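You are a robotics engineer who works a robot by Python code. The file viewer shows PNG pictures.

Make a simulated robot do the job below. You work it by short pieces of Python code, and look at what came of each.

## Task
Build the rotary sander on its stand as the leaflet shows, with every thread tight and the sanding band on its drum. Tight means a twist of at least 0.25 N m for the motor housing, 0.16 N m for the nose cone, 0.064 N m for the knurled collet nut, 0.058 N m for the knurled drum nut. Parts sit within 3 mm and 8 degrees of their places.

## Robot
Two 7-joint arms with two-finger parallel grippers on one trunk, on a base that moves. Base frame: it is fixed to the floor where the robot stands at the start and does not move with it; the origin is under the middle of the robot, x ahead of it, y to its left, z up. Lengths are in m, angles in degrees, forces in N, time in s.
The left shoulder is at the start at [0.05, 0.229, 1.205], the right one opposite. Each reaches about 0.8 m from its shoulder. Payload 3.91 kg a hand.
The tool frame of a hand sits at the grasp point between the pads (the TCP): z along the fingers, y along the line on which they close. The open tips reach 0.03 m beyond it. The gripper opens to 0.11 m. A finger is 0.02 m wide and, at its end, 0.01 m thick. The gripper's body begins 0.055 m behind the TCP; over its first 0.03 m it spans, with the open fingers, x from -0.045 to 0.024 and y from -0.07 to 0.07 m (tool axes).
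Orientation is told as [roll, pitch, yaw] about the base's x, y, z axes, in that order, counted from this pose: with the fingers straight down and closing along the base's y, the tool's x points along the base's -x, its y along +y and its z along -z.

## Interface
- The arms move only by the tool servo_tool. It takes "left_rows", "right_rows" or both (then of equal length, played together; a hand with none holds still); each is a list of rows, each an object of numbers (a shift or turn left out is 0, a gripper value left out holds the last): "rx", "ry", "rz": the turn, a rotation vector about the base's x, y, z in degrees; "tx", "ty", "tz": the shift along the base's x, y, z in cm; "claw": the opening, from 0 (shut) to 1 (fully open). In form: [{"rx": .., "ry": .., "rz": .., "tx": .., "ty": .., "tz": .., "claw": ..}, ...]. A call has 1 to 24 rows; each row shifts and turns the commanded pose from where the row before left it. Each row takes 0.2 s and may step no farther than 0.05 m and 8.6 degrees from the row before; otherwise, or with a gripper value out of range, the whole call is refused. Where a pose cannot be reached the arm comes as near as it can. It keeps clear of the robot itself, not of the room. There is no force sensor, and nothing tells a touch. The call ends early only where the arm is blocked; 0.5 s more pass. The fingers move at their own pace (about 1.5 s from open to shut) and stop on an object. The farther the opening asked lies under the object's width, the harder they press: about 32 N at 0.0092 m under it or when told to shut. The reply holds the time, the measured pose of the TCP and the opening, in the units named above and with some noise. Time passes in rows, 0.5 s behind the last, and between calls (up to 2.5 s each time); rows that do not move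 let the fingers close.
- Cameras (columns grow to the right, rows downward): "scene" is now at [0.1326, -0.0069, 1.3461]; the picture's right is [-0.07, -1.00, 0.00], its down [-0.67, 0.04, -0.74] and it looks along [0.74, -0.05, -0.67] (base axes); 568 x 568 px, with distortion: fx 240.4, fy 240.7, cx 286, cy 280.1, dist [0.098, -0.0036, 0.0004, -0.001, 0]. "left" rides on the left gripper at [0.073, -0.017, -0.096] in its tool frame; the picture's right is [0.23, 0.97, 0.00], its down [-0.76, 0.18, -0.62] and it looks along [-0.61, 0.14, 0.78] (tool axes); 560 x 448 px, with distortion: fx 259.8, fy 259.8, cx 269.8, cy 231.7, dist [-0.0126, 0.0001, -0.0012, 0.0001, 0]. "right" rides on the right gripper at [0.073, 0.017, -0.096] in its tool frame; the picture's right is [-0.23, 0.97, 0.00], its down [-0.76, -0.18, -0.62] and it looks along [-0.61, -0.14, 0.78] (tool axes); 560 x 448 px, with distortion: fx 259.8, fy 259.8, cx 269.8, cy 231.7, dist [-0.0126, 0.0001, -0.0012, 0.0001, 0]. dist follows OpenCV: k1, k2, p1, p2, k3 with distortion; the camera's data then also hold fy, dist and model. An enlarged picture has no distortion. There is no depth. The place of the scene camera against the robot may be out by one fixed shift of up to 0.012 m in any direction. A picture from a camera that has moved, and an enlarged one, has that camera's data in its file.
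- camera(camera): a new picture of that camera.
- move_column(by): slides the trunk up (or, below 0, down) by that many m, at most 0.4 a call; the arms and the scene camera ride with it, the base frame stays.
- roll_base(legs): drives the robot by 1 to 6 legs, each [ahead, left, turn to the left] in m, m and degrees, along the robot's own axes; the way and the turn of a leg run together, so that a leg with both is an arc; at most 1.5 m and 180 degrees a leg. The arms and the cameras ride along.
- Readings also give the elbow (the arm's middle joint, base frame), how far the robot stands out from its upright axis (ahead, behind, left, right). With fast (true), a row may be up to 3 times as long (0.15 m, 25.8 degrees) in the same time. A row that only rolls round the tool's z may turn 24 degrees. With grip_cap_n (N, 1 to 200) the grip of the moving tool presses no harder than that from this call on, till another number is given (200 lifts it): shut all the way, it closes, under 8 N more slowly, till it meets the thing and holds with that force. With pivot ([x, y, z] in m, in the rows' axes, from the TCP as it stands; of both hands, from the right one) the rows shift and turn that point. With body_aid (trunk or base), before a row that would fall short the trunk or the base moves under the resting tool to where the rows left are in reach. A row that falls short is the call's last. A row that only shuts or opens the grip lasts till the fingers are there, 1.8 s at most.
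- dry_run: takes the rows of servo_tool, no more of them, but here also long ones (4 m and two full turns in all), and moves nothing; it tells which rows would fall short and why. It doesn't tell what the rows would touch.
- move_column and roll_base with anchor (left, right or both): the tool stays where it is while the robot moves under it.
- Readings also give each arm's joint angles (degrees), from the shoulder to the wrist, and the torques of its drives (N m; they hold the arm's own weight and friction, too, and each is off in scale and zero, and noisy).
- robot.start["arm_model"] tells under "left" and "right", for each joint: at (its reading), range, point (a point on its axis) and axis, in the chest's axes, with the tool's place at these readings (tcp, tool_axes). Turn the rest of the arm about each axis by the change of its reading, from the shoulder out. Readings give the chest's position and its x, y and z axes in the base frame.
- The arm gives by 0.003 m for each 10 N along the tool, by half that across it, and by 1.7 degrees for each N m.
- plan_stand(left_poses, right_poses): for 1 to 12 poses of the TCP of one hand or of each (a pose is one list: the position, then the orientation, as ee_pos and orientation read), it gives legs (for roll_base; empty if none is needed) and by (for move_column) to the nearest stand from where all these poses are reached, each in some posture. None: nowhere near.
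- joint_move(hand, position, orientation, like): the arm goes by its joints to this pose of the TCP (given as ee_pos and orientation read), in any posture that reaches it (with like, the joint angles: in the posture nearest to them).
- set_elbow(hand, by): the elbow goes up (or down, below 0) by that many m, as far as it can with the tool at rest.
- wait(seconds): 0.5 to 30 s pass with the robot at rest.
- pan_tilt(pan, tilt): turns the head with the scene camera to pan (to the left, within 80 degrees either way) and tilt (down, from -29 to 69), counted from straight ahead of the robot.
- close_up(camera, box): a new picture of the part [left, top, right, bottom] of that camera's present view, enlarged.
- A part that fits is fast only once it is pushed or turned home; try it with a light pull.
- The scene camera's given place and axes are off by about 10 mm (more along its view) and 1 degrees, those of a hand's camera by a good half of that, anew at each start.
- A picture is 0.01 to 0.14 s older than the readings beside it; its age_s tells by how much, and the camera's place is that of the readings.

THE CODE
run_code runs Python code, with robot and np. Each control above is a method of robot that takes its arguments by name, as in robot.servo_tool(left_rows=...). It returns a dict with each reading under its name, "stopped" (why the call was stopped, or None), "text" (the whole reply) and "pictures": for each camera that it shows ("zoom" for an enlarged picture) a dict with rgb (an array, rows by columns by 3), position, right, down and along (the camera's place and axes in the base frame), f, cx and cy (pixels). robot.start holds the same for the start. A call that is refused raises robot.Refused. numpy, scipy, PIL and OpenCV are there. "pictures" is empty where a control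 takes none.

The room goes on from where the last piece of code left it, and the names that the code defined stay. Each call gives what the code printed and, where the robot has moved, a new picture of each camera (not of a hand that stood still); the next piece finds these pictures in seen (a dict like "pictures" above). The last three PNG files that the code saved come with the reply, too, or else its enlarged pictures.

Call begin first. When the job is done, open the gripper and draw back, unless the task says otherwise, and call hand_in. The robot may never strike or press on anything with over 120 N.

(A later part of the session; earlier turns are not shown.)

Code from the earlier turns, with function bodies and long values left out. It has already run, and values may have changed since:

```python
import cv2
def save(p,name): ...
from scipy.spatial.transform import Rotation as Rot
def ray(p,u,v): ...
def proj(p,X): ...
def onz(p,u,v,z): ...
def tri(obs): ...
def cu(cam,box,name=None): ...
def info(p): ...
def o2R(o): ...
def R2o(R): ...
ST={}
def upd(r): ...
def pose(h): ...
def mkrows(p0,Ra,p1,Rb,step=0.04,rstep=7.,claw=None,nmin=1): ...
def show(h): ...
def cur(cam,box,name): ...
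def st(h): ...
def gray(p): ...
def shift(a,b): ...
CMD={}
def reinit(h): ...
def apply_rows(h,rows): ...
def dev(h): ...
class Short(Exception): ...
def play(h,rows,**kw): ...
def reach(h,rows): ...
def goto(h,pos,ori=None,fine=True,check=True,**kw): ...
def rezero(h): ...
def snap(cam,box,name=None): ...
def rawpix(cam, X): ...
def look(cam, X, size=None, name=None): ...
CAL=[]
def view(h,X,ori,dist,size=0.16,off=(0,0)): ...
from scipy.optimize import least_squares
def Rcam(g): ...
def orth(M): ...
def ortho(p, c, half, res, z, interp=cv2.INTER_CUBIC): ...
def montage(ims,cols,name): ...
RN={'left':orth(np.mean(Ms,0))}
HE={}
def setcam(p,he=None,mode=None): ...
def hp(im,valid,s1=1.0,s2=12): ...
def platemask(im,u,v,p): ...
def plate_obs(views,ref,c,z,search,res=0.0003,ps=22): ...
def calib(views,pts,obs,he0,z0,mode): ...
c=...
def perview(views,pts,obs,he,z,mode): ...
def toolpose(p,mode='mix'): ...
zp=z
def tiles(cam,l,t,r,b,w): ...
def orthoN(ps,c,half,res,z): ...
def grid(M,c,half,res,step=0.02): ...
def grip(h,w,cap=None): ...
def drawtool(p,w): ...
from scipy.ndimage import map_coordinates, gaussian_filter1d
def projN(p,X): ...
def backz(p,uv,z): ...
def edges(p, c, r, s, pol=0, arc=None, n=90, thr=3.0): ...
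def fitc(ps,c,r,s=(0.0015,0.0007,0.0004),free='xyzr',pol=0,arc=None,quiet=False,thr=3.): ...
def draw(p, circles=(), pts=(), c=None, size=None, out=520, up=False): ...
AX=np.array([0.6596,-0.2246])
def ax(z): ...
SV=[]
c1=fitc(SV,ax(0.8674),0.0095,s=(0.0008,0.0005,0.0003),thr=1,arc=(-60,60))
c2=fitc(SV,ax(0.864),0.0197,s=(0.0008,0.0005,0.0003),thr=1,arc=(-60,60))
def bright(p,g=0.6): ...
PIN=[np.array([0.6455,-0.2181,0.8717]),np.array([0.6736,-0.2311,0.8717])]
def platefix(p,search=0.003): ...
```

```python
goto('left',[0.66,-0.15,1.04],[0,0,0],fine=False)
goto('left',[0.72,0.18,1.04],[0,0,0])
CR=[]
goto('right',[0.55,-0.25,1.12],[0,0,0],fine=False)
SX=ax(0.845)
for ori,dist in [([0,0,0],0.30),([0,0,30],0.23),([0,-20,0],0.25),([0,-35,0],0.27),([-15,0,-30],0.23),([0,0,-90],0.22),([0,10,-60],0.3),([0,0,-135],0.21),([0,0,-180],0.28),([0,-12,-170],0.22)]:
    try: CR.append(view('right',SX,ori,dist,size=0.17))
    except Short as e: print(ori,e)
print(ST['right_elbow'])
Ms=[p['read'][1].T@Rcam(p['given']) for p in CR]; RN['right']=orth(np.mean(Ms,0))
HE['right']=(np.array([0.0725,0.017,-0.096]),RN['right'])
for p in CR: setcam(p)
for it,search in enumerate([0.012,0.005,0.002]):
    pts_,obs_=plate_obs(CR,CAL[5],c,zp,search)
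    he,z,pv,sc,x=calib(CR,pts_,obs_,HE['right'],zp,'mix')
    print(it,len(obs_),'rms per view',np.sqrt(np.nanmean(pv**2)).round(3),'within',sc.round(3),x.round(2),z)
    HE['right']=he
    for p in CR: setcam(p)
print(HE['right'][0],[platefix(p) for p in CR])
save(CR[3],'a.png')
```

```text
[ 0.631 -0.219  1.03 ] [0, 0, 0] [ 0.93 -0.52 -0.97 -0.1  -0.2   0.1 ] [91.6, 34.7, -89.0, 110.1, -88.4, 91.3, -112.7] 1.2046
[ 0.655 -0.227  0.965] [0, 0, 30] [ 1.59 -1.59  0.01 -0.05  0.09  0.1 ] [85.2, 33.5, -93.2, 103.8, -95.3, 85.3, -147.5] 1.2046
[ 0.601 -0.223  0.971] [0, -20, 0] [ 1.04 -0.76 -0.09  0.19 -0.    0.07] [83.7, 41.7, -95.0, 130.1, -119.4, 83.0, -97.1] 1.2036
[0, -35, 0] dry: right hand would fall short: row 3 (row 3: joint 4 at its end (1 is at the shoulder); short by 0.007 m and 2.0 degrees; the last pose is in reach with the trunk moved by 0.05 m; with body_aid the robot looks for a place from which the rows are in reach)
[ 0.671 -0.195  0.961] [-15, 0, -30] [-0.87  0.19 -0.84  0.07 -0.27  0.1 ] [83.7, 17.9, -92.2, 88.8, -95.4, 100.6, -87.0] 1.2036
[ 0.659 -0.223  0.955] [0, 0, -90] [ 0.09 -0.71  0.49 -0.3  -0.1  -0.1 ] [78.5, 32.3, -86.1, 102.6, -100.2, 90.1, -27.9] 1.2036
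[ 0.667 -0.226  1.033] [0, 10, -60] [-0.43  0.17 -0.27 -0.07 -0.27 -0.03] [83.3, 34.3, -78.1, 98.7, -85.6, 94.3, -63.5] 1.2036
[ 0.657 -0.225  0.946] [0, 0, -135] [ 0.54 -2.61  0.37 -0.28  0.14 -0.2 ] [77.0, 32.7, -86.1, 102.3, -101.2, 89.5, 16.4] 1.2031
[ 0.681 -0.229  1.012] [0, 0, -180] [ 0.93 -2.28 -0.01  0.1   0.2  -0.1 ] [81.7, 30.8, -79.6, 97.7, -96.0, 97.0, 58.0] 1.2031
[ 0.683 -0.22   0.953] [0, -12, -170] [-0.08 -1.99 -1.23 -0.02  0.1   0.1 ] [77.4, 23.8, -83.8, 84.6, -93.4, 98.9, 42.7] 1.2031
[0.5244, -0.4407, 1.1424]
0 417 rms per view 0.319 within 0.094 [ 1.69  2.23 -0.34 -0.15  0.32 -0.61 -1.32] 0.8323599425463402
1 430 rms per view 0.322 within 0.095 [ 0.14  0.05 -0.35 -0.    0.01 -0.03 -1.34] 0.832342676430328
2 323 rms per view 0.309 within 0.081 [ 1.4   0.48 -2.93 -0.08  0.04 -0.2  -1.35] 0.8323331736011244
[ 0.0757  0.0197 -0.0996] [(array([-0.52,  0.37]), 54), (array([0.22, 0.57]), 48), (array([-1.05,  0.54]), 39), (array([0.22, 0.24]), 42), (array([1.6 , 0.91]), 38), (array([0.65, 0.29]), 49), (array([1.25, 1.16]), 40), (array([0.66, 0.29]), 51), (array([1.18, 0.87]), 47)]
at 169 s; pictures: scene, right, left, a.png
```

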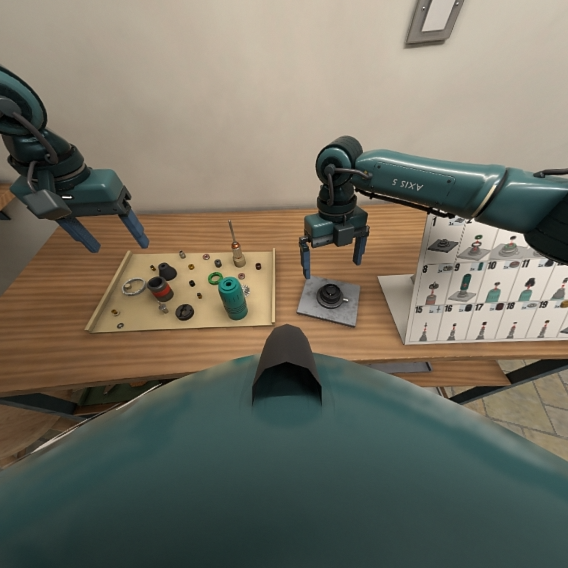

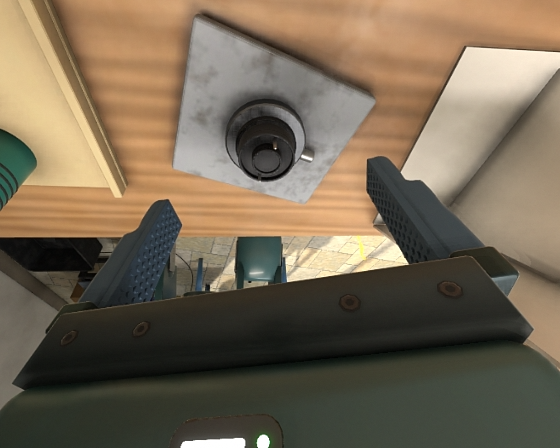

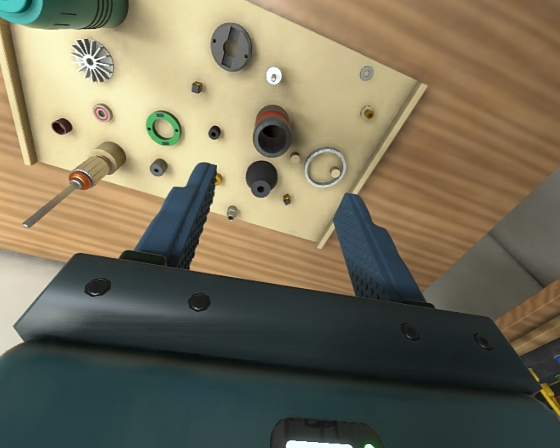

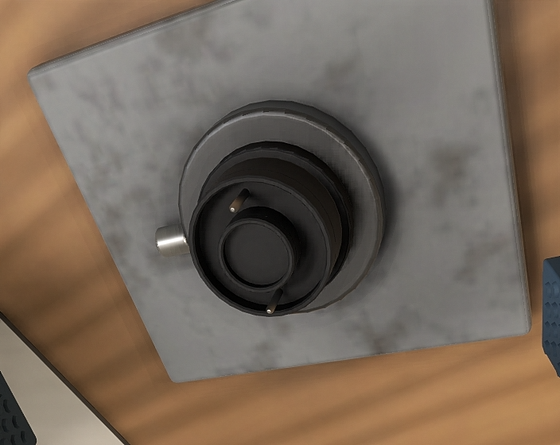

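```python
goto('right',[0.60,-0.24,1.06],[0,0,-90],fine=False)
goto('right',[0.52,-0.30,1.06],[0,0,0],fine=False)
def obspose(az,dist,zc,tilt):
    # camera at azimuth az from the axis; fingers point at the axis, tilted down by tilt
    C=np.r_[AX+dist*np.array([np.cos(np.radians(az)),np.sin(np.radians(az))]),zc]
    ori=[0,-(90-tilt),az-180+8]; R=o2R(ori)
    return C-R@HE['right'][0],ori
for az in(200,210,220):
  for dist in(0.28,0.34):
    for zc,tilt in((0.94,25),(0.98,30)):
        pos,ori=obspose(az,dist,zc,tilt)
        ok,t=reach('right',mkrows(*CMD['right'],pos,o2R(ori)))
        print(az,dist,zc,pos.round(3),ori,t[:230])
```

```text
200 0.28 0.94 [ 0.514 -0.28   0.967] [0, -65, 28] right hand would fall short: row 3, 4, 5, 6, 7, 8, 9, 10, 11 (row 3: joint 4 at its end (1 is at the shoulder); short by 0.009 m and 7.0 degrees; the last pose is in reach with the trunk moved by 0.05 m; with body_aid the robot lo
200 0.28 0.98 [ 0.515 -0.28   0.996] [0, -60, 28] right hand would fall short: row 3, 4, 5, 6, 7, 8, 9, 10 (row 3: joint 4 at its end (1 is at the shoulder); short by 0.007 m and 7.0 degrees; the last pose is in reach with the trunk moved by -0.35 m; with body_aid the robot looks
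200 0.34 0.94 [ 0.457 -0.301  0.967] [0, -65, 28] right hand would fall short: row 2, 3, 4, 5, 6, 7, 8, 9, 10, 11 (row 2: joint 4 at its end (1 is at the shoulder); short by 0.005 m and 3.0 degrees; the last pose is in reach with the trunk moved by 0.05 m; with body_aid the robot
200 0.34 0.98 [ 0.459 -0.3    0.996] [0, -60, 28] right hand would fall short: row 2, 3, 4, 5, 6, 7, 8, 9, 10 (row 2: joint 4 at its end (1 is at the shoulder); short by 0.005 m and 3.0 degrees; the last pose is in reach with the trunk moved by -0.35 m; with body_aid the robot lo
210 0.28 0.94 [ 0.526 -0.305  0.967] [0, -65, 38] right hand would fall short: row 3, 4, 5, 6, 7, 8, 9, 10, 11 (row 3: joint 4 at its end (1 is at the shoulder); short by 0.007 m and 5.0 degrees; another posture of the arm reaches the last pose; with body_aid the robot looks for 
210 0.28 0.98 [ 0.527 -0.304  0.996] [0, -60, 38] right hand would fall short: row 3, 4, 5, 6, 7, 8, 9, 10, 11 (row 3: joint 4 at its end (1 is at the shoulder); short by 0.003 m and 3.0 degrees; the last pose is in reach with the trunk moved by 0.05 m; with body_aid the robot lo
210 0.34 0.94 [ 0.474 -0.335  0.967] [0, -65, 38] right hand would fall short: row 3, 4, 5, 6, 7, 8, 9, 10, 11 (row 3: joint 4 at its end (1 is at the shoulder); short by 0.01 m and 6.0 degrees; another posture of the arm reaches the last pose; with body_aid the robot looks for a
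210 0.34 0.98 [ 0.475 -0.334  0.996] [0, -60, 38] right hand would fall short: row 3, 4, 5, 6, 7, 8, 9, 10, 11 (row 3: joint 4 at its end (1 is at the shoulder); short by 0.009 m and 7.0 degrees; the last pose is in reach with the trunk moved by 0.05 m; with body_aid the robot lo
220 0.28 0.94 [ 0.542 -0.327  0.967] [0, -65, 48] right hand would fall short: row 4, 5, 6, 7, 8, 9, 10, 11 (row 4: joint 4 at its end (1 is at the shoulder); short by 0.008 m and 7.0 degrees; another posture of the arm reaches the last pose; with body_aid the robot looks for a p
220 0.28 0.98 [ 0.543 -0.326  0.996] [0, -60, 48] right hand would fall short: row 4, 5, 6, 7, 8, 9, 10 (row 4: joint 4 at its end (1 is at the shoulder); short by 0.006 m and 7.0 degrees; another posture of the arm reaches the last pose; with body_aid the robot looks for a place
220 0.34 0.94 [ 0.496 -0.365  0.967] [0, -65, 48] right hand would fall short: row 3, 4, 5, 6, 7, 8, 9, 10, 11, 12 (row 3: joint 4 at its end (1 is at the shoulder); short by 0.007 m and 5.0 degrees; another posture of the arm reaches the last pose; with body_aid the robot looks 
220 0.34 0.98 [ 0.497 -0.364  0.996] [0, -60, 48] right hand would fall short: row 3, 4, 5, 6, 7, 8, 9, 10, 11 (row 3: joint 4 at its end (1 is at the shoulder); short by 0.006 m and 5.0 degrees; another posture of the arm reaches the last pose; with body_aid the robot looks for
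at 175 s; pictures: scene, right
```

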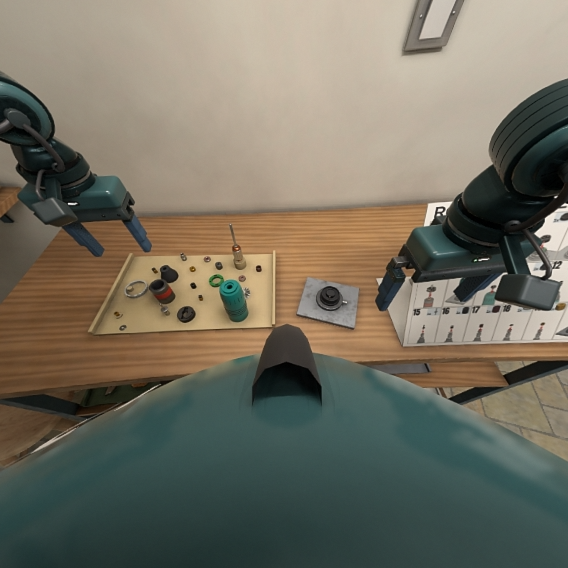

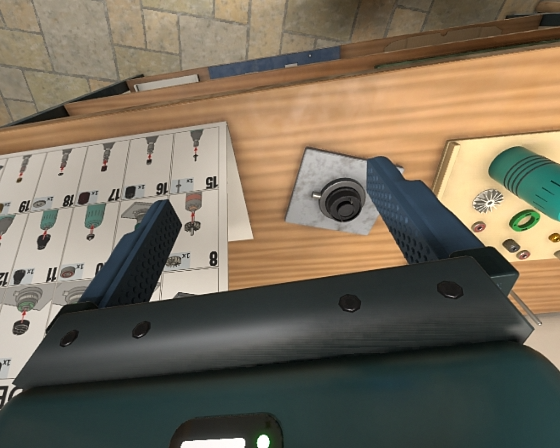

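```python
AM=robot.start['arm_model']
def chest():
    a=np.radians(ST['robot x, y, heading'][2]); return np.array(ST['chest position']),Rot.from_euler('z',a).as_matrix()
def fk(h,q,ch=None):
    m=AM[h]; cp,cR=chest() if ch is None else ch
    R=np.eye(3); t=np.zeros(3); pts=[]
    for i in range(7):
        a=np.array(m['axis'][i]); a=a/np.linalg.norm(a); p=np.array(m['point'][i]); pts.append(cp+cR@(R@p+t))
        Ri=Rot.from_rotvec(a*np.radians(q[i]-m['at'][i])).as_matrix(); t=R@(p-Ri@p)+t; R=R@Ri
    return cp+cR@(R@np.array(m['tcp'])+t), cR@R@np.array(m['tool_axes']).T, np.array(pts)
for h in('left','right'):
    p,R,pts_=fk(h,ST[h+'_joint angles']); print(p,pose(h)[0],R2o(R),ST[h+'_orientation'],pts_[3],ST[h+'_elbow'])
def ik(h,pos,R,q0,ch=None):
    rg=np.array(AM[h]['range'])
    def f(q):
        p,Rq,_=fk(h,q,ch); return np.r_[(p-pos)*1000,Rot.from_matrix(Rq@R.T).as_rotvec(degrees=True)*3,(q-q0)*0.003]
    s=least_squares(f,np.clip(q0,rg[:,0]+3,rg[:,1]-3),bounds=(rg[:,0]+2,rg[:,1]-2),max_nfev=60)
    return s.x,np.linalg.norm(s.fun[:6])
for az in(205,215,225):
  for dist in(0.26,0.32):
    for zc,tilt in((0.91,15),(0.95,25)):
        pos,ori=obspose(az,dist,zc,tilt); q,e=ik('right',pos,o2R(ori),np.array([30,60,-60,130,-100,0,-90.]))
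        P=fk('right',q)[2]; print(az,dist,zc,pos.round(3),q.round(0),round(e,1),'elbow',P[3].round(2),'wrist',P[5].round(2))
```

```text
[0.7203 0.18   1.0396] [0.7192 0.1812 1.0411] [-0.0962 -0.4357 -0.127 ] [-0.1, -0.5, 0.1] [0.5152 0.4013 1.2169] [0.514, 0.4006, 1.2177]
[ 0.5197 -0.3024  1.0588] [ 0.5195 -0.3013  1.0597] [ 0.1805 -0.1094 -0.3198] [0.2, -0.1, -0.1] [ 0.3959 -0.5701  1.187 ] [0.3944, -0.5686, 1.1882]
205 0.26 0.91 [ 0.532 -0.288  0.957] [ -40.   59.   -5.  138. -162.    5. -161.] 0.0 elbow [ 0.13 -0.54  1.08] wrist [ 0.38 -0.39  1.01]
205 0.26 0.95 [ 0.537 -0.284  0.977] [ -33.   71.   -7.  142. -162.   16. -148.] 9.4 elbow [ 0.17 -0.58  1.11] wrist [ 0.4  -0.39  1.05]
205 0.32 0.91 [ 0.477 -0.313  0.957] [  91.  109. -145.  140. -145.  -13. -170.] 24.6 elbow [ 0.12 -0.58  1.19] wrist [ 0.33 -0.44  1.03]
205 0.32 0.95 [ 0.483 -0.31   0.977] [  96.  108. -145.  142. -142.   -4. -170.] 21.1 elbow [ 0.13 -0.58  1.19] wrist [ 0.35 -0.43  1.04]
215 0.26 0.91 [ 0.545 -0.309  0.957] [ -29.   80.  -17.  130. -141.  -12. -170.] 0.0 elbow [ 0.2  -0.59  1.15] wrist [ 0.41 -0.43  1.01]
215 0.26 0.95 [ 0.55  -0.305  0.977] [ -31.   87.   -7.  137. -162.    2. -140.] 0.0 elbow [ 0.22 -0.6   1.18] wrist [ 0.42 -0.42  1.06]
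215 0.32 0.91 [ 0.496 -0.344  0.957] [  79.   99. -133.  131. -143.  -25. -170.] 0.0 elbow [ 0.17 -0.59  1.21] wrist [ 0.36 -0.47  1.01]
215 0.32 0.95 [ 0.5   -0.339  0.977] [  39.  102.  -88.  138. -135.  -12. -170.] 0.0 elbow [ 0.19 -0.59  1.25] wrist [ 0.37 -0.46  1.06]
225 0.26 0.91 [ 0.561 -0.328  0.957] [  44.   86.  -87.  121. -162.  -24. -144.] 0.0 elbow [ 0.24 -0.6   1.18] wrist [ 0.45 -0.47  1.01]
225 0.26 0.95 [ 0.565 -0.323  0.977] [ 106.   85. -145.  127. -162.  -13. -139.] 12.7 elbow [ 0.25 -0.6   1.21] wrist [ 0.46 -0.45  1.04]
225 0.32 0.91 [ 0.519 -0.37   0.957] [  21.   95.  -71.  120. -159.  -36. -149.] 0.0 elbow [ 0.22 -0.6   1.22] wrist [ 0.41 -0.52  1.01]
225 0.32 0.95 [ 0.523 -0.365  0.977] [   2.  102.  -47.  127. -162.  -25. -140.] 0.0 elbow [ 0.22 -0.6   1.26] wrist [ 0.42 -0.5   1.06]
at 175 s; pictures: none, as the robot has not moved
```

```python
P=snap('right',[0,0,560,448],'a.png'); info({k:P[k] for k in('rgb','f','cx','cy')})
k=P['f']/259.8
def rp(u,v): return (P['cx']+(u-269.8)*k,P['cy']+(v-231.7)*k)
for uv in[(226,122),(253,239),(5,154)]: print(onz(P,*rp(*uv),0.822))
def sideR(az,tilt=0,roll=0):
    # fingers point at the axis from azimuth az, tilted down by tilt; camera above for roll 0
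    a=np.radians(az); z=-np.array([np.cos(a),np.sin(a),0]); x=np.array([0,0,1.]); y=np.cross(z,x)
    R=np.c_[x,y,z]; return R@Rot.from_euler('y',-tilt,degrees=True).as_matrix()@Rot.from_euler('z',roll,degrees=True).as_matrix()
def sidepos(az,d,z): return np.r_[AX+d*np.array([np.cos(np.radians(az)),np.sin(np.radians(az))]),z]
print(sideR(200,10))
for az in(195,205):
  for d,z in((0.15,0.89),(0.15,0.95),(0.15,1.02),(0.02,0.89),(0.02,1.02)):
        pos=sidepos(az,d,z); q,e=ik('right',pos,sideR(az),np.array([0,40,-30,120,0,0,0.]))
        Pq=fk('right',q)[2]; print(az,d,z,pos.round(3),q.round(0),round(e,1),'elbow',Pq[3].round(2),'wrist',Pq[5].round(2))
```

```text
{'f': 251.8, 'cx': 269.5, 'cy': 229.3} (445, 560, 3)
[ 0.5267 -0.3548  0.822 ]
[ 0.7191 -0.3703  0.822 ]
[ 0.5028 -0.6588  0.822 ]
[[ 0.1632  0.342   0.9254]
 [ 0.0594 -0.9397  0.3368]
 [ 0.9848  0.     -0.1736]]
195 0.15 0.89 [ 0.515 -0.263  0.89 ] [ -20.   54.  -50.  122. -102.  -44.  -56.] 0.0 elbow [ 0.17 -0.53  1.03] wrist [ 0.33 -0.31  0.89]
195 0.15 0.95 [ 0.515 -0.263  0.95 ] [-27.  57. -41. 134. -92. -40. -66.] 0.0 elbow [ 0.15 -0.53  1.05] wrist [ 0.33 -0.31  0.95]
195 0.15 1.02 [ 0.515 -0.263  1.02 ] [ -46.   30.  -10.  142. -120.   -7.  -47.] 19.9 elbow [ 0.06 -0.42  1.01] wrist [ 0.34 -0.32  0.99]
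195 0.02 0.89 [ 0.64 -0.23  0.89] [  0.  39. -50. 111. -83. -31. -70.] 0.0 elbow [ 0.24 -0.48  0.96] wrist [ 0.46 -0.28  0.89]
195 0.02 1.02 [ 0.64 -0.23  1.02] [ 15.  50. -56. 133. -46. -44. -97.] 0.0 elbow [ 0.29 -0.53  1.01] wrist [ 0.46 -0.28  1.02]
205 0.15 0.89 [ 0.524 -0.288  0.89 ] [ -13.   64.  -53.  119. -111.  -41.  -37.] 0.0 elbow [ 0.2  -0.56  1.06] wrist [ 0.35 -0.37  0.89]
205 0.15 0.95 [ 0.524 -0.288  0.95 ] [ -26.   68.  -37.  131. -104.  -35.  -44.] 0.0 elbow [ 0.18 -0.57  1.09] wrist [ 0.35 -0.37  0.95]
205 0.15 1.02 [ 0.524 -0.288  1.02 ] [ -47.   44.    1.  142. -162.   -5.   12.] 6.2 elbow [ 0.08 -0.49  1.05] wrist [ 0.35 -0.37  1.01]
205 0.02 0.89 [ 0.641 -0.233  0.89 ] [  6.  46. -55. 109. -95. -25. -51.] 0.0 elbow [ 0.26 -0.51  0.99] wrist [ 0.47 -0.31  0.89]
205 0.02 1.02 [ 0.641 -0.233  1.02 ] [ 15.  56. -53. 131. -46. -29. -90.] 0.0 elbow [ 0.28 -0.55  1.04] wrist [ 0.47 -0.31  1.02]
at 175 s; pictures: a.png
```

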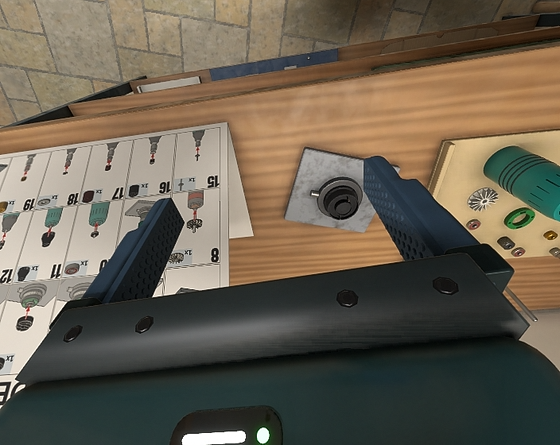

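```python
def path(h,wps,**kw):
    p,R=CMD[h]; rows=[]
    for pos,Rb in wps:
        Rb=o2R(Rb) if np.ndim(Rb)==1 else Rb
        rows+=mkrows(p,R,pos,Rb,**kw); p,R=np.array(pos,float),Rb
    return rows
def wp(wr,R): return (np.array(wr)+0.19*R[:,2],R)
wps=[([0.54,-0.23,1.0],[0,0,-80]),([0.54,-0.23,0.98],sideR(195,90)),wp([0.48,-0.265,1.12],sideR(195,65)),wp([0.43,-0.28,1.04],sideR(195,42)),wp([0.38,-0.30,0.96],sideR(195,20)),(sidepos(195,0.15,0.895),sideR(195))]
for w in wps: print(np.round(w[0],3))
print(robot.dry_run(right_rows=path('right',wps,step=0.2,rstep=45))['text'])
```

```text
[ 0.54 -0.23  1.  ]
[ 0.54 -0.23  0.98]
[ 0.558 -0.244  0.948]
[ 0.566 -0.243  0.913]
[ 0.552 -0.254  0.895]
[ 0.515 -0.263  0.895]
right hand would fall short: row 6, 7, 8 (row 6: joint 4, 5 at its end (1 is at the shoulder); short by 0.013 m and 8.0 degrees; another posture of the arm reaches the last pose; with body_aid the robot looks for a place from which the rows are in reach)
at 175 s; pictures: scene
```

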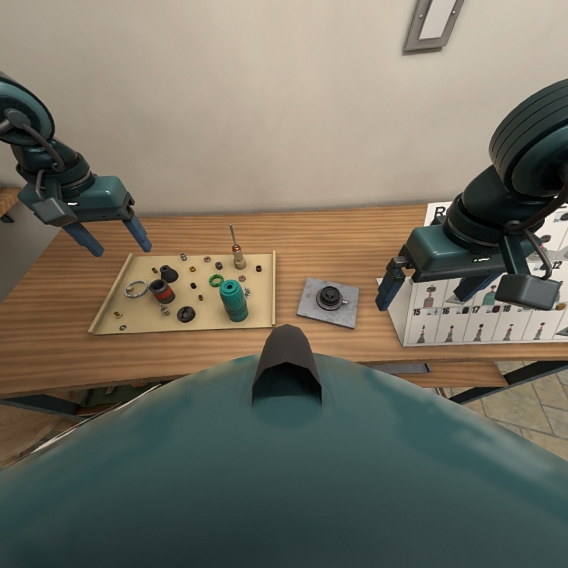

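```python
def boxpts(x0,x1,y0,y1,z0,z1,n=4): return np.array([[x,y,z] for x in np.linspace(x0,x1,n) for y in np.linspace(y0,y1,n) for z in np.linspace(z0,z1,n)])
def handpts(h,w):
    s=1 if h=='right' else -1
    return np.r_[boxpts(-.01,.01,w/2,w/2+.015,-.055,.03,3),boxpts(-.01,.01,-w/2-.015,-w/2,-.055,.03,3),boxpts(-.045,.03,-.08,.08,-.13,-.055,5),boxpts(.05,.115,s*.017-.025,s*.017+.025,-.15,-.08,3)]
LB=np.array([0.5267,-0.3548,0.822]); Le=np.array([-0.0785,-0.9969,0]); Ln=np.array([0.9969,-0.0785,0]); Lu=Ln*np.sin(np.radians(30))+np.array([0,0,np.cos(np.radians(30))])
def clear(P,r=0):
    d=P-LB; a=np.clip(d@Le,0,0.44); b=np.clip(d@Lu,0,0.315); dl=np.linalg.norm(d-a[:,None]*Le-b[:,None]*Lu,axis=1)
    ex=(0.5035+(P[:,1]+0.181)*0.105)-P[:,0]; dt=np.hypot(np.maximum(ex,0),np.maximum(P[:,2]-0.822,0))
    ds=np.hypot(np.maximum(np.linalg.norm(P[:,:2]-AX,axis=1)-0.03,0),np.maximum(P[:,2]-TOP,0))
    return np.array([dl.min(),dt.min(),ds.min()])-r
TOP=0.872
def armclear(h,q,w=0.11):
    p,R,P=fk(h,q); a=clear(p+handpts(h,w)@R.T)
    seg=np.r_[np.linspace(P[1],P[3],6),np.linspace(P[3],P[5],8),np.linspace(P[5],p-0.12*R[:,2],3)]
    return np.minimum(a,clear(seg,0.055)),p,R
qa=np.array(ST['right_joint angles']); print(qa)
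qb,e=ik('right',sidepos(195,0.17,0.93),sideR(195),np.array([-20,54,-50,122,-102,-44,-56.])); print(qb,e)
for s in np.linspace(0,1,9):
    cl,p,R=armclear('right',qa+(qb-qa)*s); print(round(s,2),cl.round(3),p.round(3),R[:,2].round(2))
```

```text
[  79.7   58.2  -70.1  135.9  -85.8  101.4 -110.6]
[-24.7638  60.5366 -48.4786 131.1367 -98.3668 -46.6846 -60.2559] 7.574628670963851e-05
0.0 [0.1   0.207 0.186] [ 0.52  -0.302  1.059] [ 0.  0. -1.]
0.12 [0.091 0.147 0.161] [ 0.519 -0.244  1.02 ] [-0.03  0.33 -0.94]
0.25 [0.099 0.112 0.142] [ 0.519 -0.195  0.999] [-0.    0.62 -0.79]
0.38 [0.108 0.099 0.143] [ 0.522 -0.162  0.989] [ 0.09  0.81 -0.58]
0.5 [0.104 0.099 0.134] [ 0.53  -0.147  0.984] [ 0.25  0.9  -0.37]
0.62 [0.084 0.09  0.121] [ 0.537 -0.153  0.976] [ 0.46  0.87 -0.19]
0.75 [0.074 0.089 0.108] [ 0.537 -0.179  0.963] [ 0.67  0.74 -0.07]
0.88 [0.062 0.082 0.091] [ 0.525 -0.219  0.947] [ 0.85  0.53 -0.01]
1.0 [0.046 0.067 0.13 ] [ 0.495 -0.269  0.93 ] [0.97 0.26 0.  ]
at 175 s; pictures: none, as the robot has not moved
```

```python
wps=[fk('right',qa+(qb-qa)*s)[:2] for s in np.linspace(0,1,11)[1:]]
wps[-1]=(sidepos(195,0.17,0.93),sideR(195))
t=robot.dry_run(right_rows=path('right',wps,step=0.2,rstep=45))['text']; print(t)
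if 'short' not in t:
    play('right',path('right',wps)); show('right'); print(ST['right_elbow'],dev('right'))
```

```text
every row is in reach
right [0.4952, -0.2705, 0.9292] [-17.1, 89.5, 177.8] w 0.1101 q [-43.4, 47.1, -24.3, 132.6, -109.6, -28.9, -54.3] t 181.8
[0.0909, -0.4929, 1.0372] [-0.1926 -1.9008 -0.8     0.0188  0.4996 -0.1   ]
at 182 s; pictures: scene, right
```

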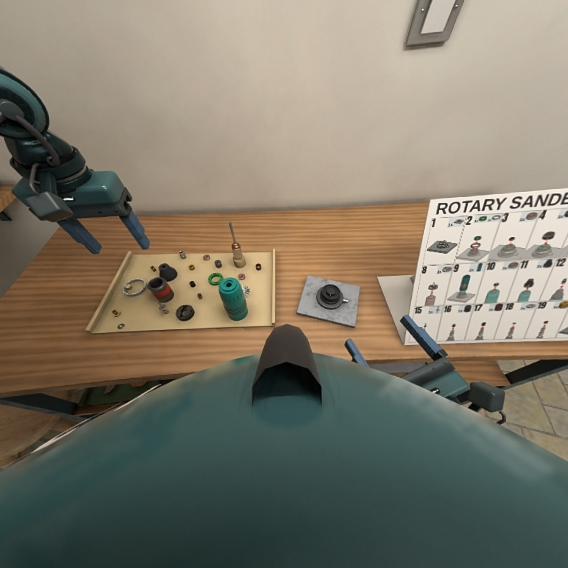

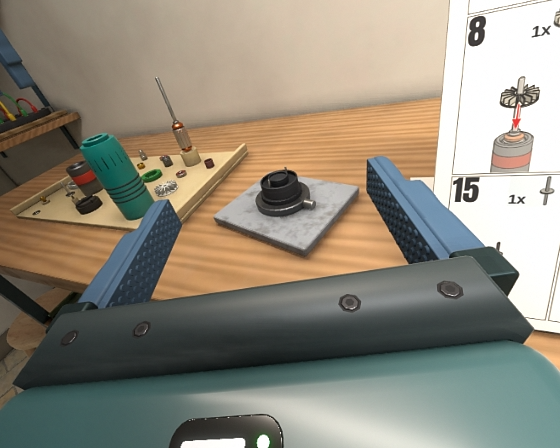

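```python
goto('right',sidepos(194,0.145,0.887),sideR(194)); show('right'); print(armclear('right',ST['right_joint angles'])[0])
P=look('right',ax(0.857),size=0.085); 
save(draw(bright(P),[],PIN),'a.png')
Q=look('right',[0.72,0.09,0.85],size=0.2,name='b.png')
print(tri([(P,*proj(P,PIN[0])),(SV[0],*proj(SV[0],PIN[0]))]))
```

```text
right [0.5187, -0.2604, 0.8869] [-16.8, 89.7, 177.0] w 0.1101 q [-34.1, 41.2, -30.5, 122.6, -113.2, -29.0, -51.7] t 182.9
[0.036 0.02  0.097]
(array([ 0.6455, -0.2181,  0.8717]), [0.0, 0.0])
at 183 s; pictures: scene, right, a.png, b.png
```

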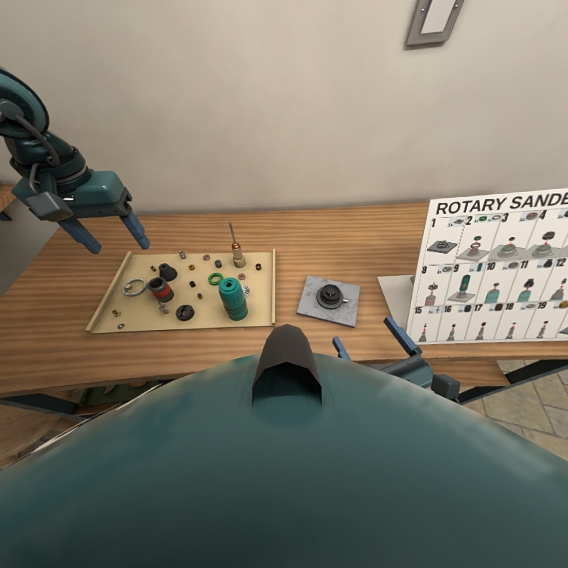

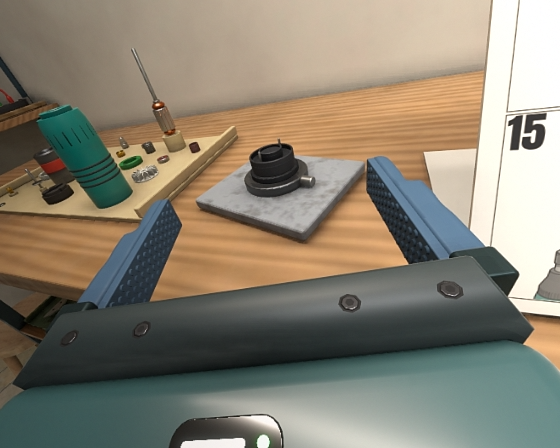

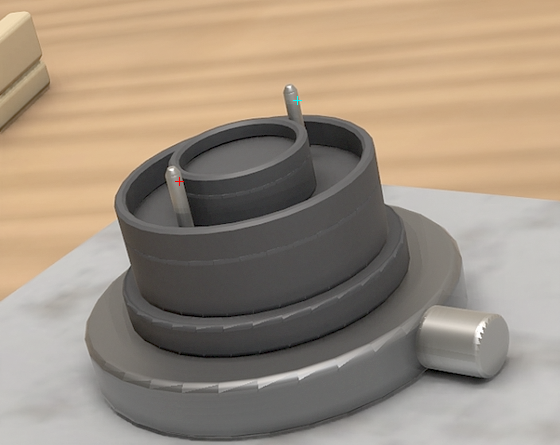

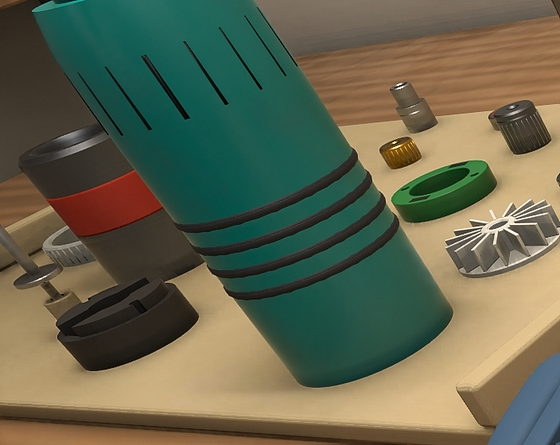

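```python
def shiftcam(p,X,uv):
    # move the camera across its ray so that X is seen at uv
    o,d=ray(p,*uv); X=np.array(X); e=(X-o)-d*((X-o)@d); p['position']=p['position']+e; return e
def side(p,zc,half=0.03,res=None,c=None,hw=None,g=0.7,ticks=True,n=560):
    c=AX if c is None else np.array(c)[:2]; res=res or 2*half/n; hw=hw or half
    f=c-p['position'][:2]; f/=np.linalg.norm(f); e=np.array([f[1],-f[0],0])
    H=int(round(2*half/res)); W=int(round(2*hw/res)); j,i=np.meshgrid(np.arange(W),np.arange(H))
    X=np.r_[c,zc]+((j-(W-1)/2)*res)[...,None]*e+(-(i-(H-1)/2)*res)[...,None]*np.array([0,0,1.])
    uv=projN(p,X).astype(np.float32); im=cv2.remap(p['rgb'],uv[...,0],uv[...,1],cv2.INTER_CUBIC)
    im=(255*(im/255.)**g).astype(np.uint8)
    if ticks:
        stp=5 if half<0.045 else 10
        for z in range(int(np.ceil((zc-half)*1000)),int((zc+half)*1000)+1):
            y=int(round((zc-z/1000)/res+(H-1)/2)); L=14 if z%stp==0 else 5
            cv2.line(im,(0,y),(L,y),(255,0,0),1); cv2.line(im,(W-L,y),(W,y),(255,0,0),1)
            if z%stp==0: cv2.putText(im,str(z),(16,y+4),0,0.4,(255,0,0),1)
        for s in range(-int(hw*1000),int(hw*1000)+1):
            x=int(round(s/1000/res+(W-1)/2)); L=14 if s%stp==0 else 5
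            cv2.line(im,(x,H-L),(x,H),(255,0,0),1); cv2.line(im,(x,0),(x,L),(255,0,0),1)
            if s%10==0: cv2.putText(im,str(s),(x-8,H-17),0,0.4,(255,0,0),1)
        for y in range(0,H,8): im[y:y+2,W//2]=(0,255,0)
    return im
e1=shiftcam(P,PIN[0],(172,169)); e2=shiftcam(P,PIN[1],(290,87)); print(e1,e2); P['position']-=e2/2; RO=e1+e2/2
save(side(P,0.855,0.03,res=0.00008,hw=0.04),'a.png')
```

```text
[-0.0004 -0.0008 -0.0019] [-0.     -0.0001 -0.0002]
at 183 s; pictures: a.png
```

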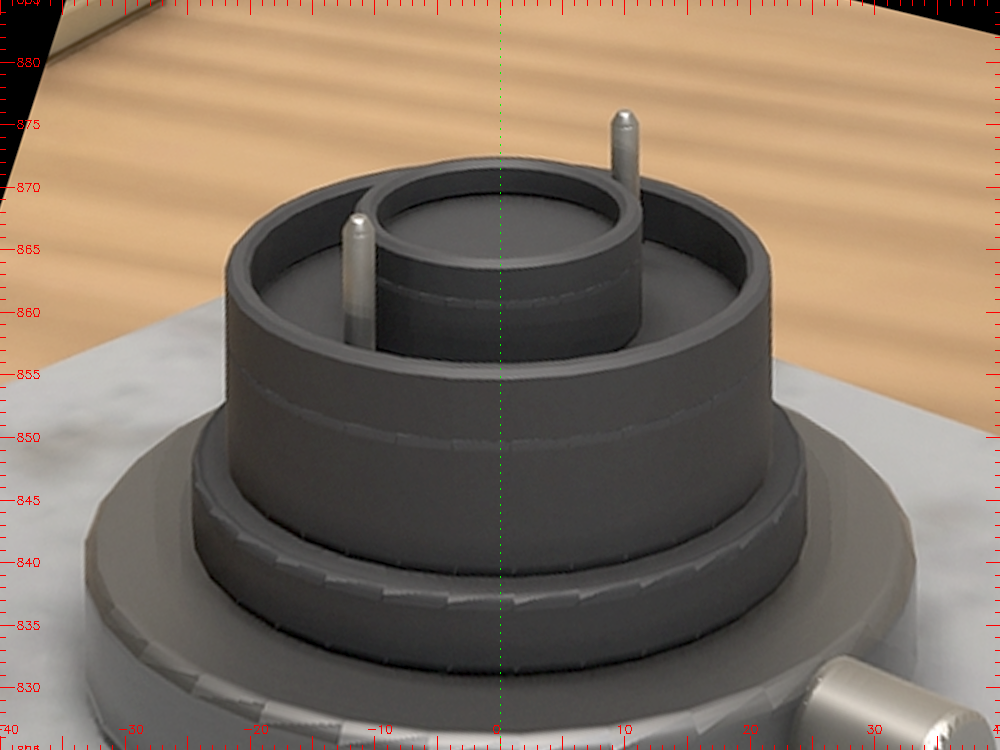

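```python
TZ=0.825
def tip(x,y,zt,yaw=None,**kw):
    return goto('left',[x,y,zt+0.03],None if yaw is None else [0,0,yaw],**kw)
tip(0.771,0.257,0.92,90); 
V1=look('left',[0.771,0.257,0.83],size=0.09)
tip(0.771,0.30,0.90,90); V2=look('left',[0.771,0.257,0.83],size=0.09)
tip(0.771,0.20,0.90,90); V3=look('left',[0.771,0.257,0.83],size=0.09)
tip(0.771,0.257,0.86,90); V4=look('left',[0.771,0.257,0.83],size=0.08)
print([v['chest'][0] for v in (V1,V2,V3,V4)])
montage([draw(p,[[0.7715,0.257,0.833,0.0225],[0.7715,0.257,0.833,0.0265]],c=[0.771,0.257,0.83],size=0.075,out=400,up=True) for p in (V1,V2,V3,V4)],4,'a.png')
```

```text
[[0.2384, -0.06, 1.2061], [0.238, -0.0595, 1.2091], [0.238, -0.0595, 1.2091], [0.238, -0.0595, 1.2091]]
at 190 s; pictures: scene, left, a.png
```

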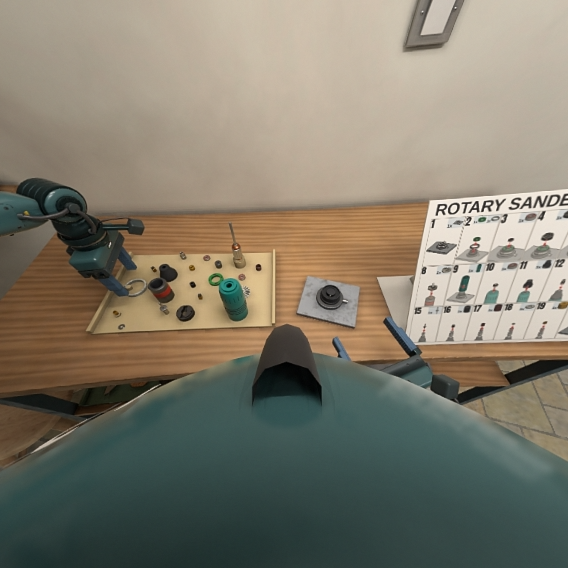

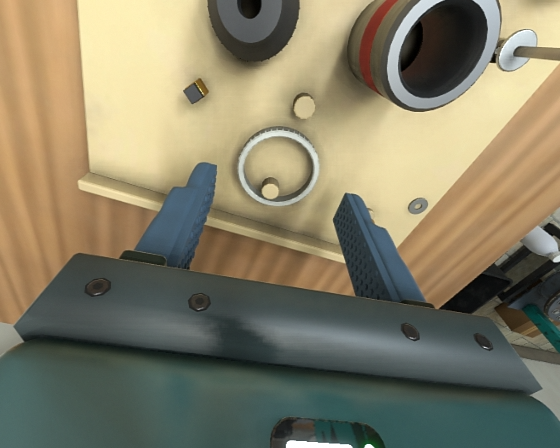

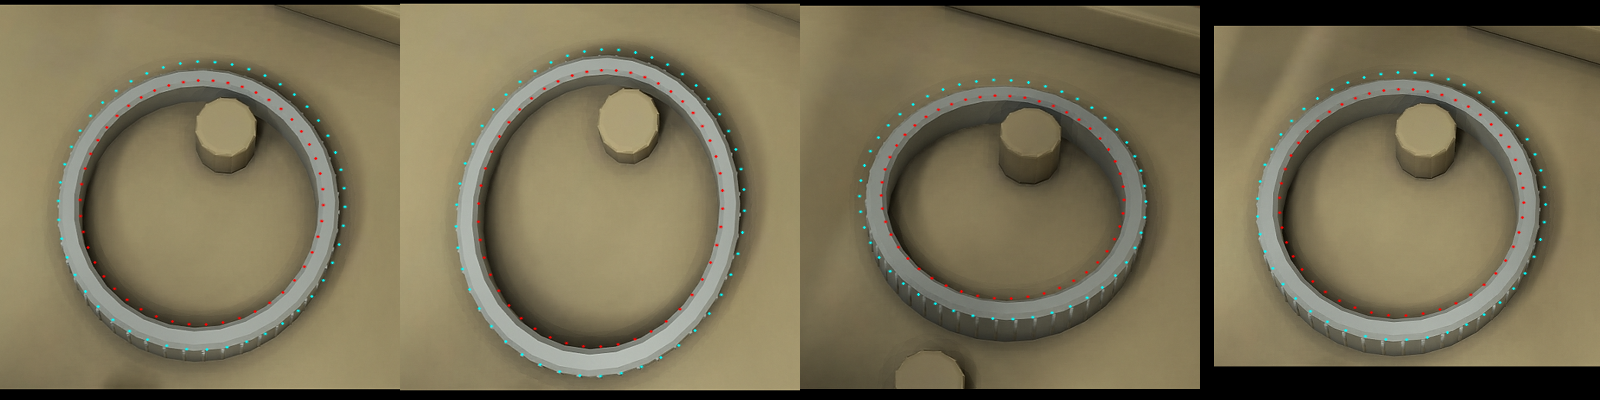

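```python
cr=fitc([V2,V3,V4],[0.772,0.256,0.833],0.0222,pol=1,s=(0.002,0.001,0.0005))
for v in (V1,V2,V3,V4): fitc(v,cr[:3],cr[3],pol=1,free='xyr',s=(0.002,0.001,0.0005))
cb=fitc([V3,V4],[cr[0],cr[1],cr[2]-0.008],cr[3],pol=-1,free='z',arc=[(110,150),(215,250)],s=(0.002,0.001,0.0005))
montage([side(V3,0.83,0.025,res=0.0001,hw=0.03,c=cr),draw(V3,[cr,cb],c=cr[:3],size=0.07,out=500,up=True)],2,'a.png')
```

```text
circle [771.14 256.51 832.08  22.29] n 239 inl 183 mad 0.071
circle [771.07 256.38 832.08  22.2 ] n 90 inl 89 mad 0.026
circle [771.19 256.52 832.08  22.3 ] n 90 inl 90 mad 0.024
circle [772.18 256.94 832.08  22.22] n 88 inl 81 mad 0.032
circle [771.02 256.48 832.08  22.29] n 90 inl 88 mad 0.025
circle [771.14 256.51 822.64  22.29] n 15 inl 5 mad 0.341
at 190 s; pictures: a.png
```

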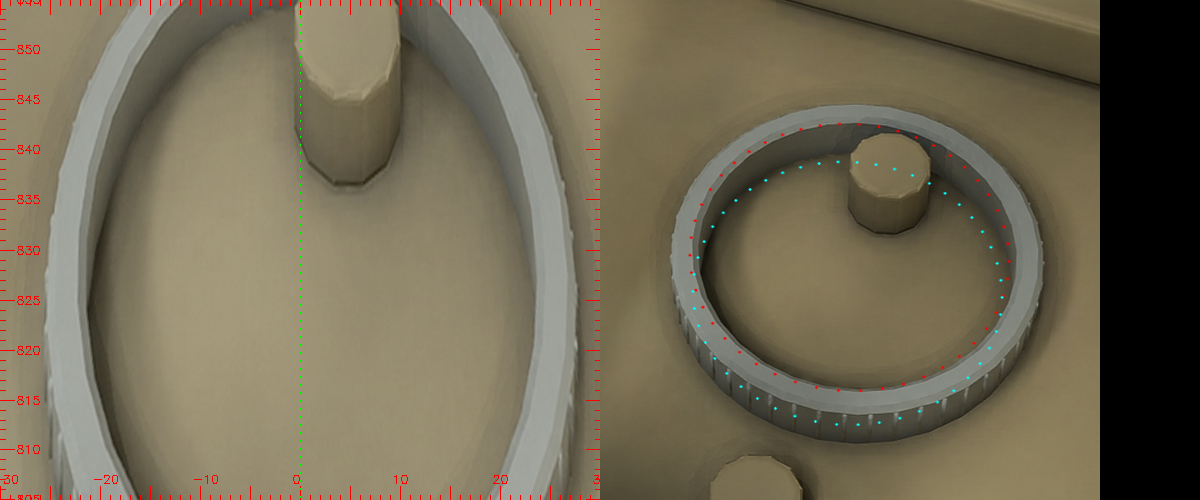

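```python
TZ=0.824
def intool(p,X):
    pos,R=toolpose(p); return R.T@(np.array(X)-pos)
def fromtool(p,v):
    pos,R=toolpose(p); return pos+R@np.array(v)
tip(0.7710,0.2565,0.8262); V=look('left',cr[:3],size=0.08)
c0=fitc(V,cr[:3],cr[3],pol=1,free='xyz',s=(0.002,0.001,0.0005)); c0=fitc(V,cr[:3],cr[3],pol=1,free='xy',s=(0.002,0.001,0.0005)); print(intool(V,c0[:3])*1000)
print(grip('left',0.04,cap=15)); upd(robot.wait(seconds=0.5)); print(ST['left_gripper_width'])
W=look('left',cr[:3],size=0.08); c1=fitc(W,cr[:3],cr[3],pol=1,free='xy',s=(0.002,0.001,0.0005)); print(intool(W,c1[:3])*1000)
tip(0.7710,0.2565,0.86)
U=look('left',fromtool(dict(W,cmd=CMD['left']),intool(W,c1[:3])),size=0.08)
c2=fitc(U,fromtool(U,intool(W,c1[:3])),cr[3],pol=1,free='xyz',s=(0.002,0.001,0.0005)); print(intool(U,c2[:3])*1000, ST['left_gripper_width'])
montage([V['rgb'],U['rgb']],2,'a.png')
```

```text
circle [770.88 257.33 831.3   22.29] n 88 inl 75 mad 0.035
circle [771.05 256.66 832.08  22.29] n 90 inl 58 mad 0.091
[-0.1545 -0.0414 24.116 ]
0.0515
0.0511
circle [770.82 256.8  832.08  22.29] n 90 inl 59 mad 0.093
[-0.2902  0.1823 24.1161]
circle [770.8  256.55 866.18  22.29] n 87 inl 61 mad 0.078
[-0.0336  0.1981 23.8189] 0.0511
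at 194 s; pictures: scene, left, a.png
```

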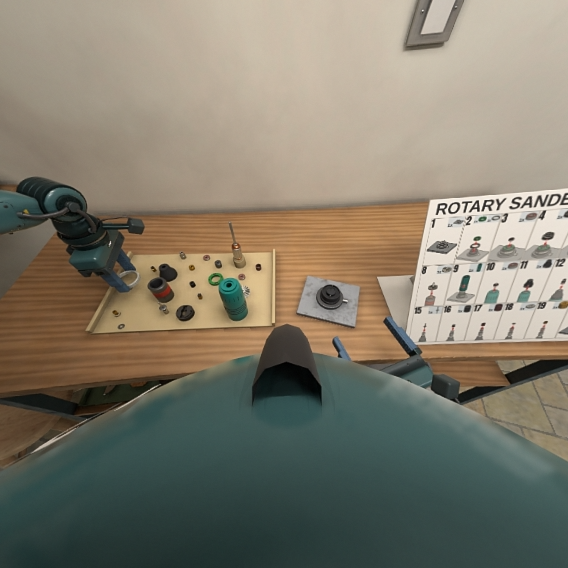

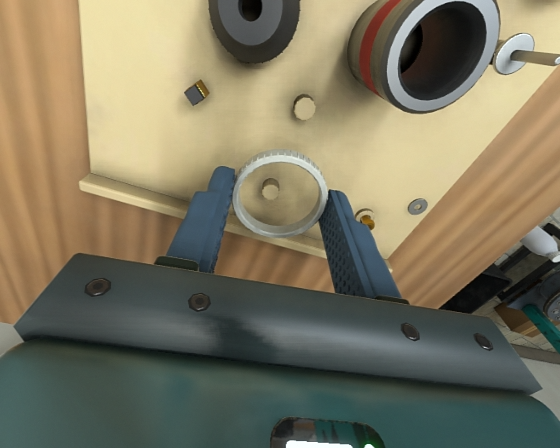

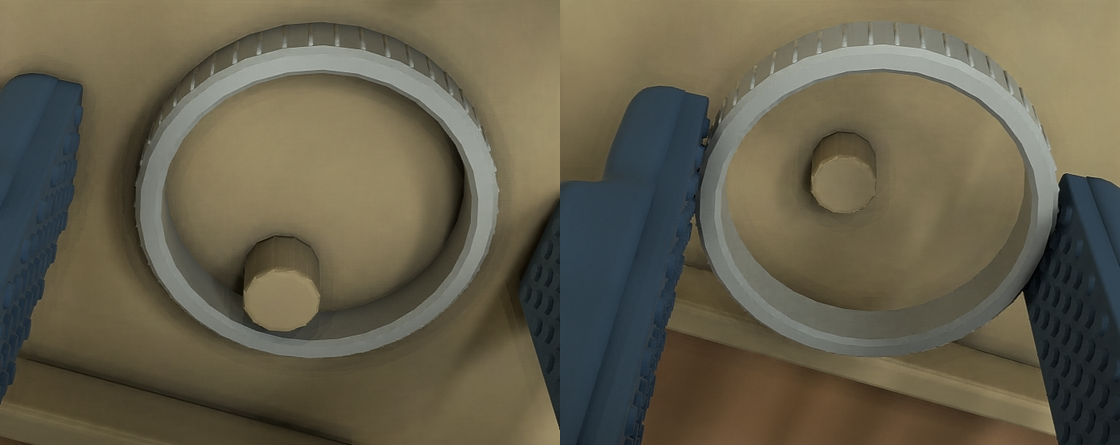

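```python
HELD=np.array([-0.0002,0.0002,0.024])
def held(p,dz=0): return fromtool(p,HELD+[0,0,dz])
tip(0.771,0.2565,0.98,fine=False)
tip(AX[0],AX[1],0.98,14,fine=False)
tip(AX[0],AX[1],0.878,14); show('left'); print(dev('left'),dev('right'))
def both(z,size=0.07,zr=None,sr=None):
    L=look('left',ax(z),size=size); Rv=look('right',ax(zr or z),size=sr or size); Rv['position']=Rv['position']+RO
    return L,Rv
L,Rv=both(0.873,0.085,0.868)
montage([draw(bright(L),[np.r_[ax(0.8643),0.02175],np.r_[held(L),0.0223]],PIN,c=ax(0.873),size=0.07,out=560,up=True),side(Rv,0.868,0.032)],2,'a.png')
```

```text
left [0.6584, -0.2245, 0.9094] [-0.2, -0.3, 13.8] w 0.0511 q [79.3, -5.6, -96.9, 69.9, -98.3, 80.8, -81.4] t 199.8
[-1.2     0.1     1.4    -0.1221 -0.3393 -0.2005] [-0.5071 -0.8213 -0.      0.0275  0.4992 -0.3   ]
at 200 s; pictures: scene, left, a.png
```

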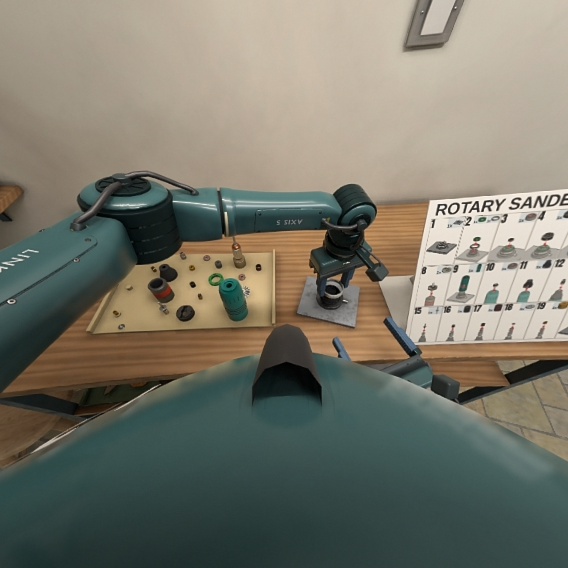

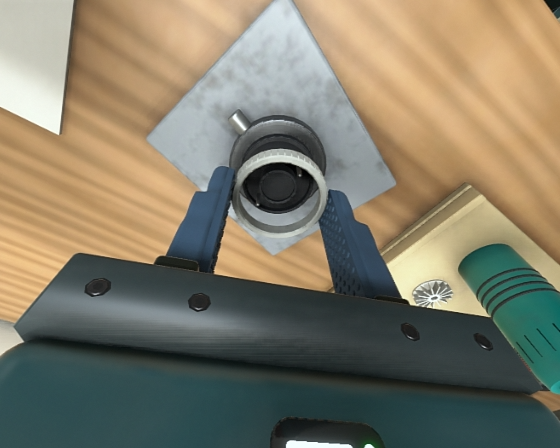

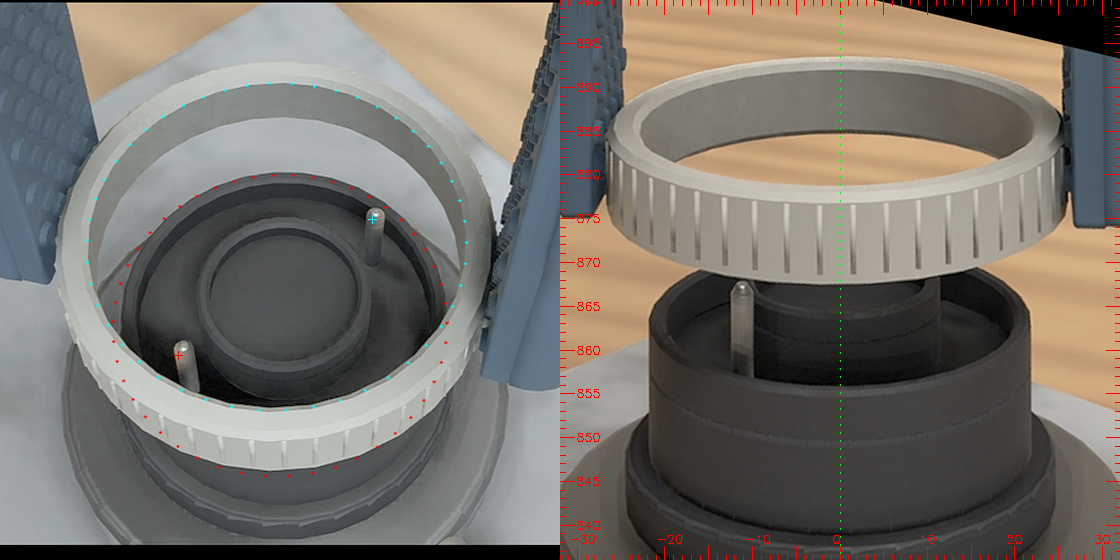

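```python
OBS={k:np.array(P[k]) for k in('position','right','down','along')}
def obs(z,size=0.07):
    p=look('right',ax(z),size=size); p.update({k:v.copy() for k,v in OBS.items()}); return p
REF={'p':None}
def refpatch(p): 
    im=side(p,REF['z'],REF['half'],res=0.0001,hw=REF['hw'],ticks=False,g=1); g=cv2.cvtColor(im,cv2.COLOR_RGB2GRAY).astype(np.float32)
    g=np.log(g+8); return cv2.GaussianBlur(g,(0,0),1.5)-cv2.GaussianBlur(g,(0,0),12)
def setref(z,half=0.009,hw=0.036,size=0.1):
    REF.update(z=z,half=half,hw=hw,size=size); REF['p']=obs(z,size); REF['g']=refpatch(REF['p'])
def reobs(quiet=False):
    p=obs(REF['z'],REF['size']); g=refpatch(p); m=25; T=REF['g'][m:-m,m:-m]
    cc=cv2.matchTemplate(g,T,cv2.TM_CCOEFF_NORMED); y,x=np.unravel_index(cc.argmax(),cc.shape)
    if min(x,y)==0 or max(x,y)==2*m or cc.max()<0.6: print('reobs failed',cc.max(),x,y); return
    sx=0.5*(cc[y,x-1]-cc[y,x+1])/(cc[y,x-1]-2*cc[y,x]+cc[y,x+1]); sy=0.5*(cc[y-1,x]-cc[y+1,x])/(cc[y-1,x]-2*cc[y,x]+cc[y+1,x])
    ds,dz=(x+sx-m)*1e-4,-(y+sy-m)*1e-4
    OBS['position']=OBS['position']-ds*obs_e()-[0,0,dz]
    if not quiet or max(abs(ds),abs(dz))>1e-4: print('observer drift mm',round(ds*1e3,2),round(dz*1e3,2),'cc',round(float(cc.max()),2))
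def obs_e():
    f=AX-OBS['position'][:2]; f/=np.linalg.norm(f); return np.array([f[1],-f[0],0])
REF.update(z=0.833,half=0.009,hw=0.03,size=0.1); REF['p']=P; REF['g']=refpatch(P); reobs()
def regxy(p,circ,**kw):
    kw.setdefault('s',(0.002,0.001,0.0005))
    f=fitc(p,circ[:3],circ[3],free=kw.pop('free','xy'),**kw); d=np.r_[f[:2]-circ[:2],0]; p['position']=p['position']-d; return d
Rv=obs(0.872,0.085)
w1=fitc(Rv,ax(0.8643),0.02175,free='z',arc=[(70,100),(260,290)],pol=1,s=(0.001,0.0005))
w2=fitc(P,ax(0.8643),0.02175,free='z',arc=[(110,150),(210,250)],pol=1,s=(0.001,0.0005))
w3=fitc(P,ax(0.8643),0.02175,free='zr',arc=[(80,150),(210,280)],pol=1,s=(0.001,0.0005))
WALL=w3
print(regxy(L,WALL,pol=1,arc=(120,240)))
part=fitc([L,Rv],held(L),0.0223,free='xyzr',arc=(110,250),s=(0.0015,0.001,0.0005)); print('offset',(part[:2]-AX)*1000,intool(L,part[:3]))
montage([draw(bright(L),[WALL,part],PIN,c=ax(0.873),size=0.07,out=560,up=True),draw(bright(Rv),[WALL,part],PIN,c=ax(0.873),size=0.07,out=560)],2,'a.png')
```

```text
observer drift mm 0.06 0.04 cc 0.78
circle [ 659.6  -224.6   864.01   21.75] n 15 inl 12 mad 0.095
circle [ 659.6  -224.6   864.25   21.75] n 20 inl 14 mad 0.083
circle [ 659.6  -224.6   864.31   21.59] n 35 inl 29 mad 0.068
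circle [ 660.32 -224.74  864.31   21.59] n 30 inl 29 mad 0.039
[ 0.0007 -0.0001  0.    ]

Python died in this piece (out of memory, or a crash in a library). The names are as they were before it; the robot is as its last call left it.
at 200 s; pictures: 392_zoom.png, 393_zoom.png
```

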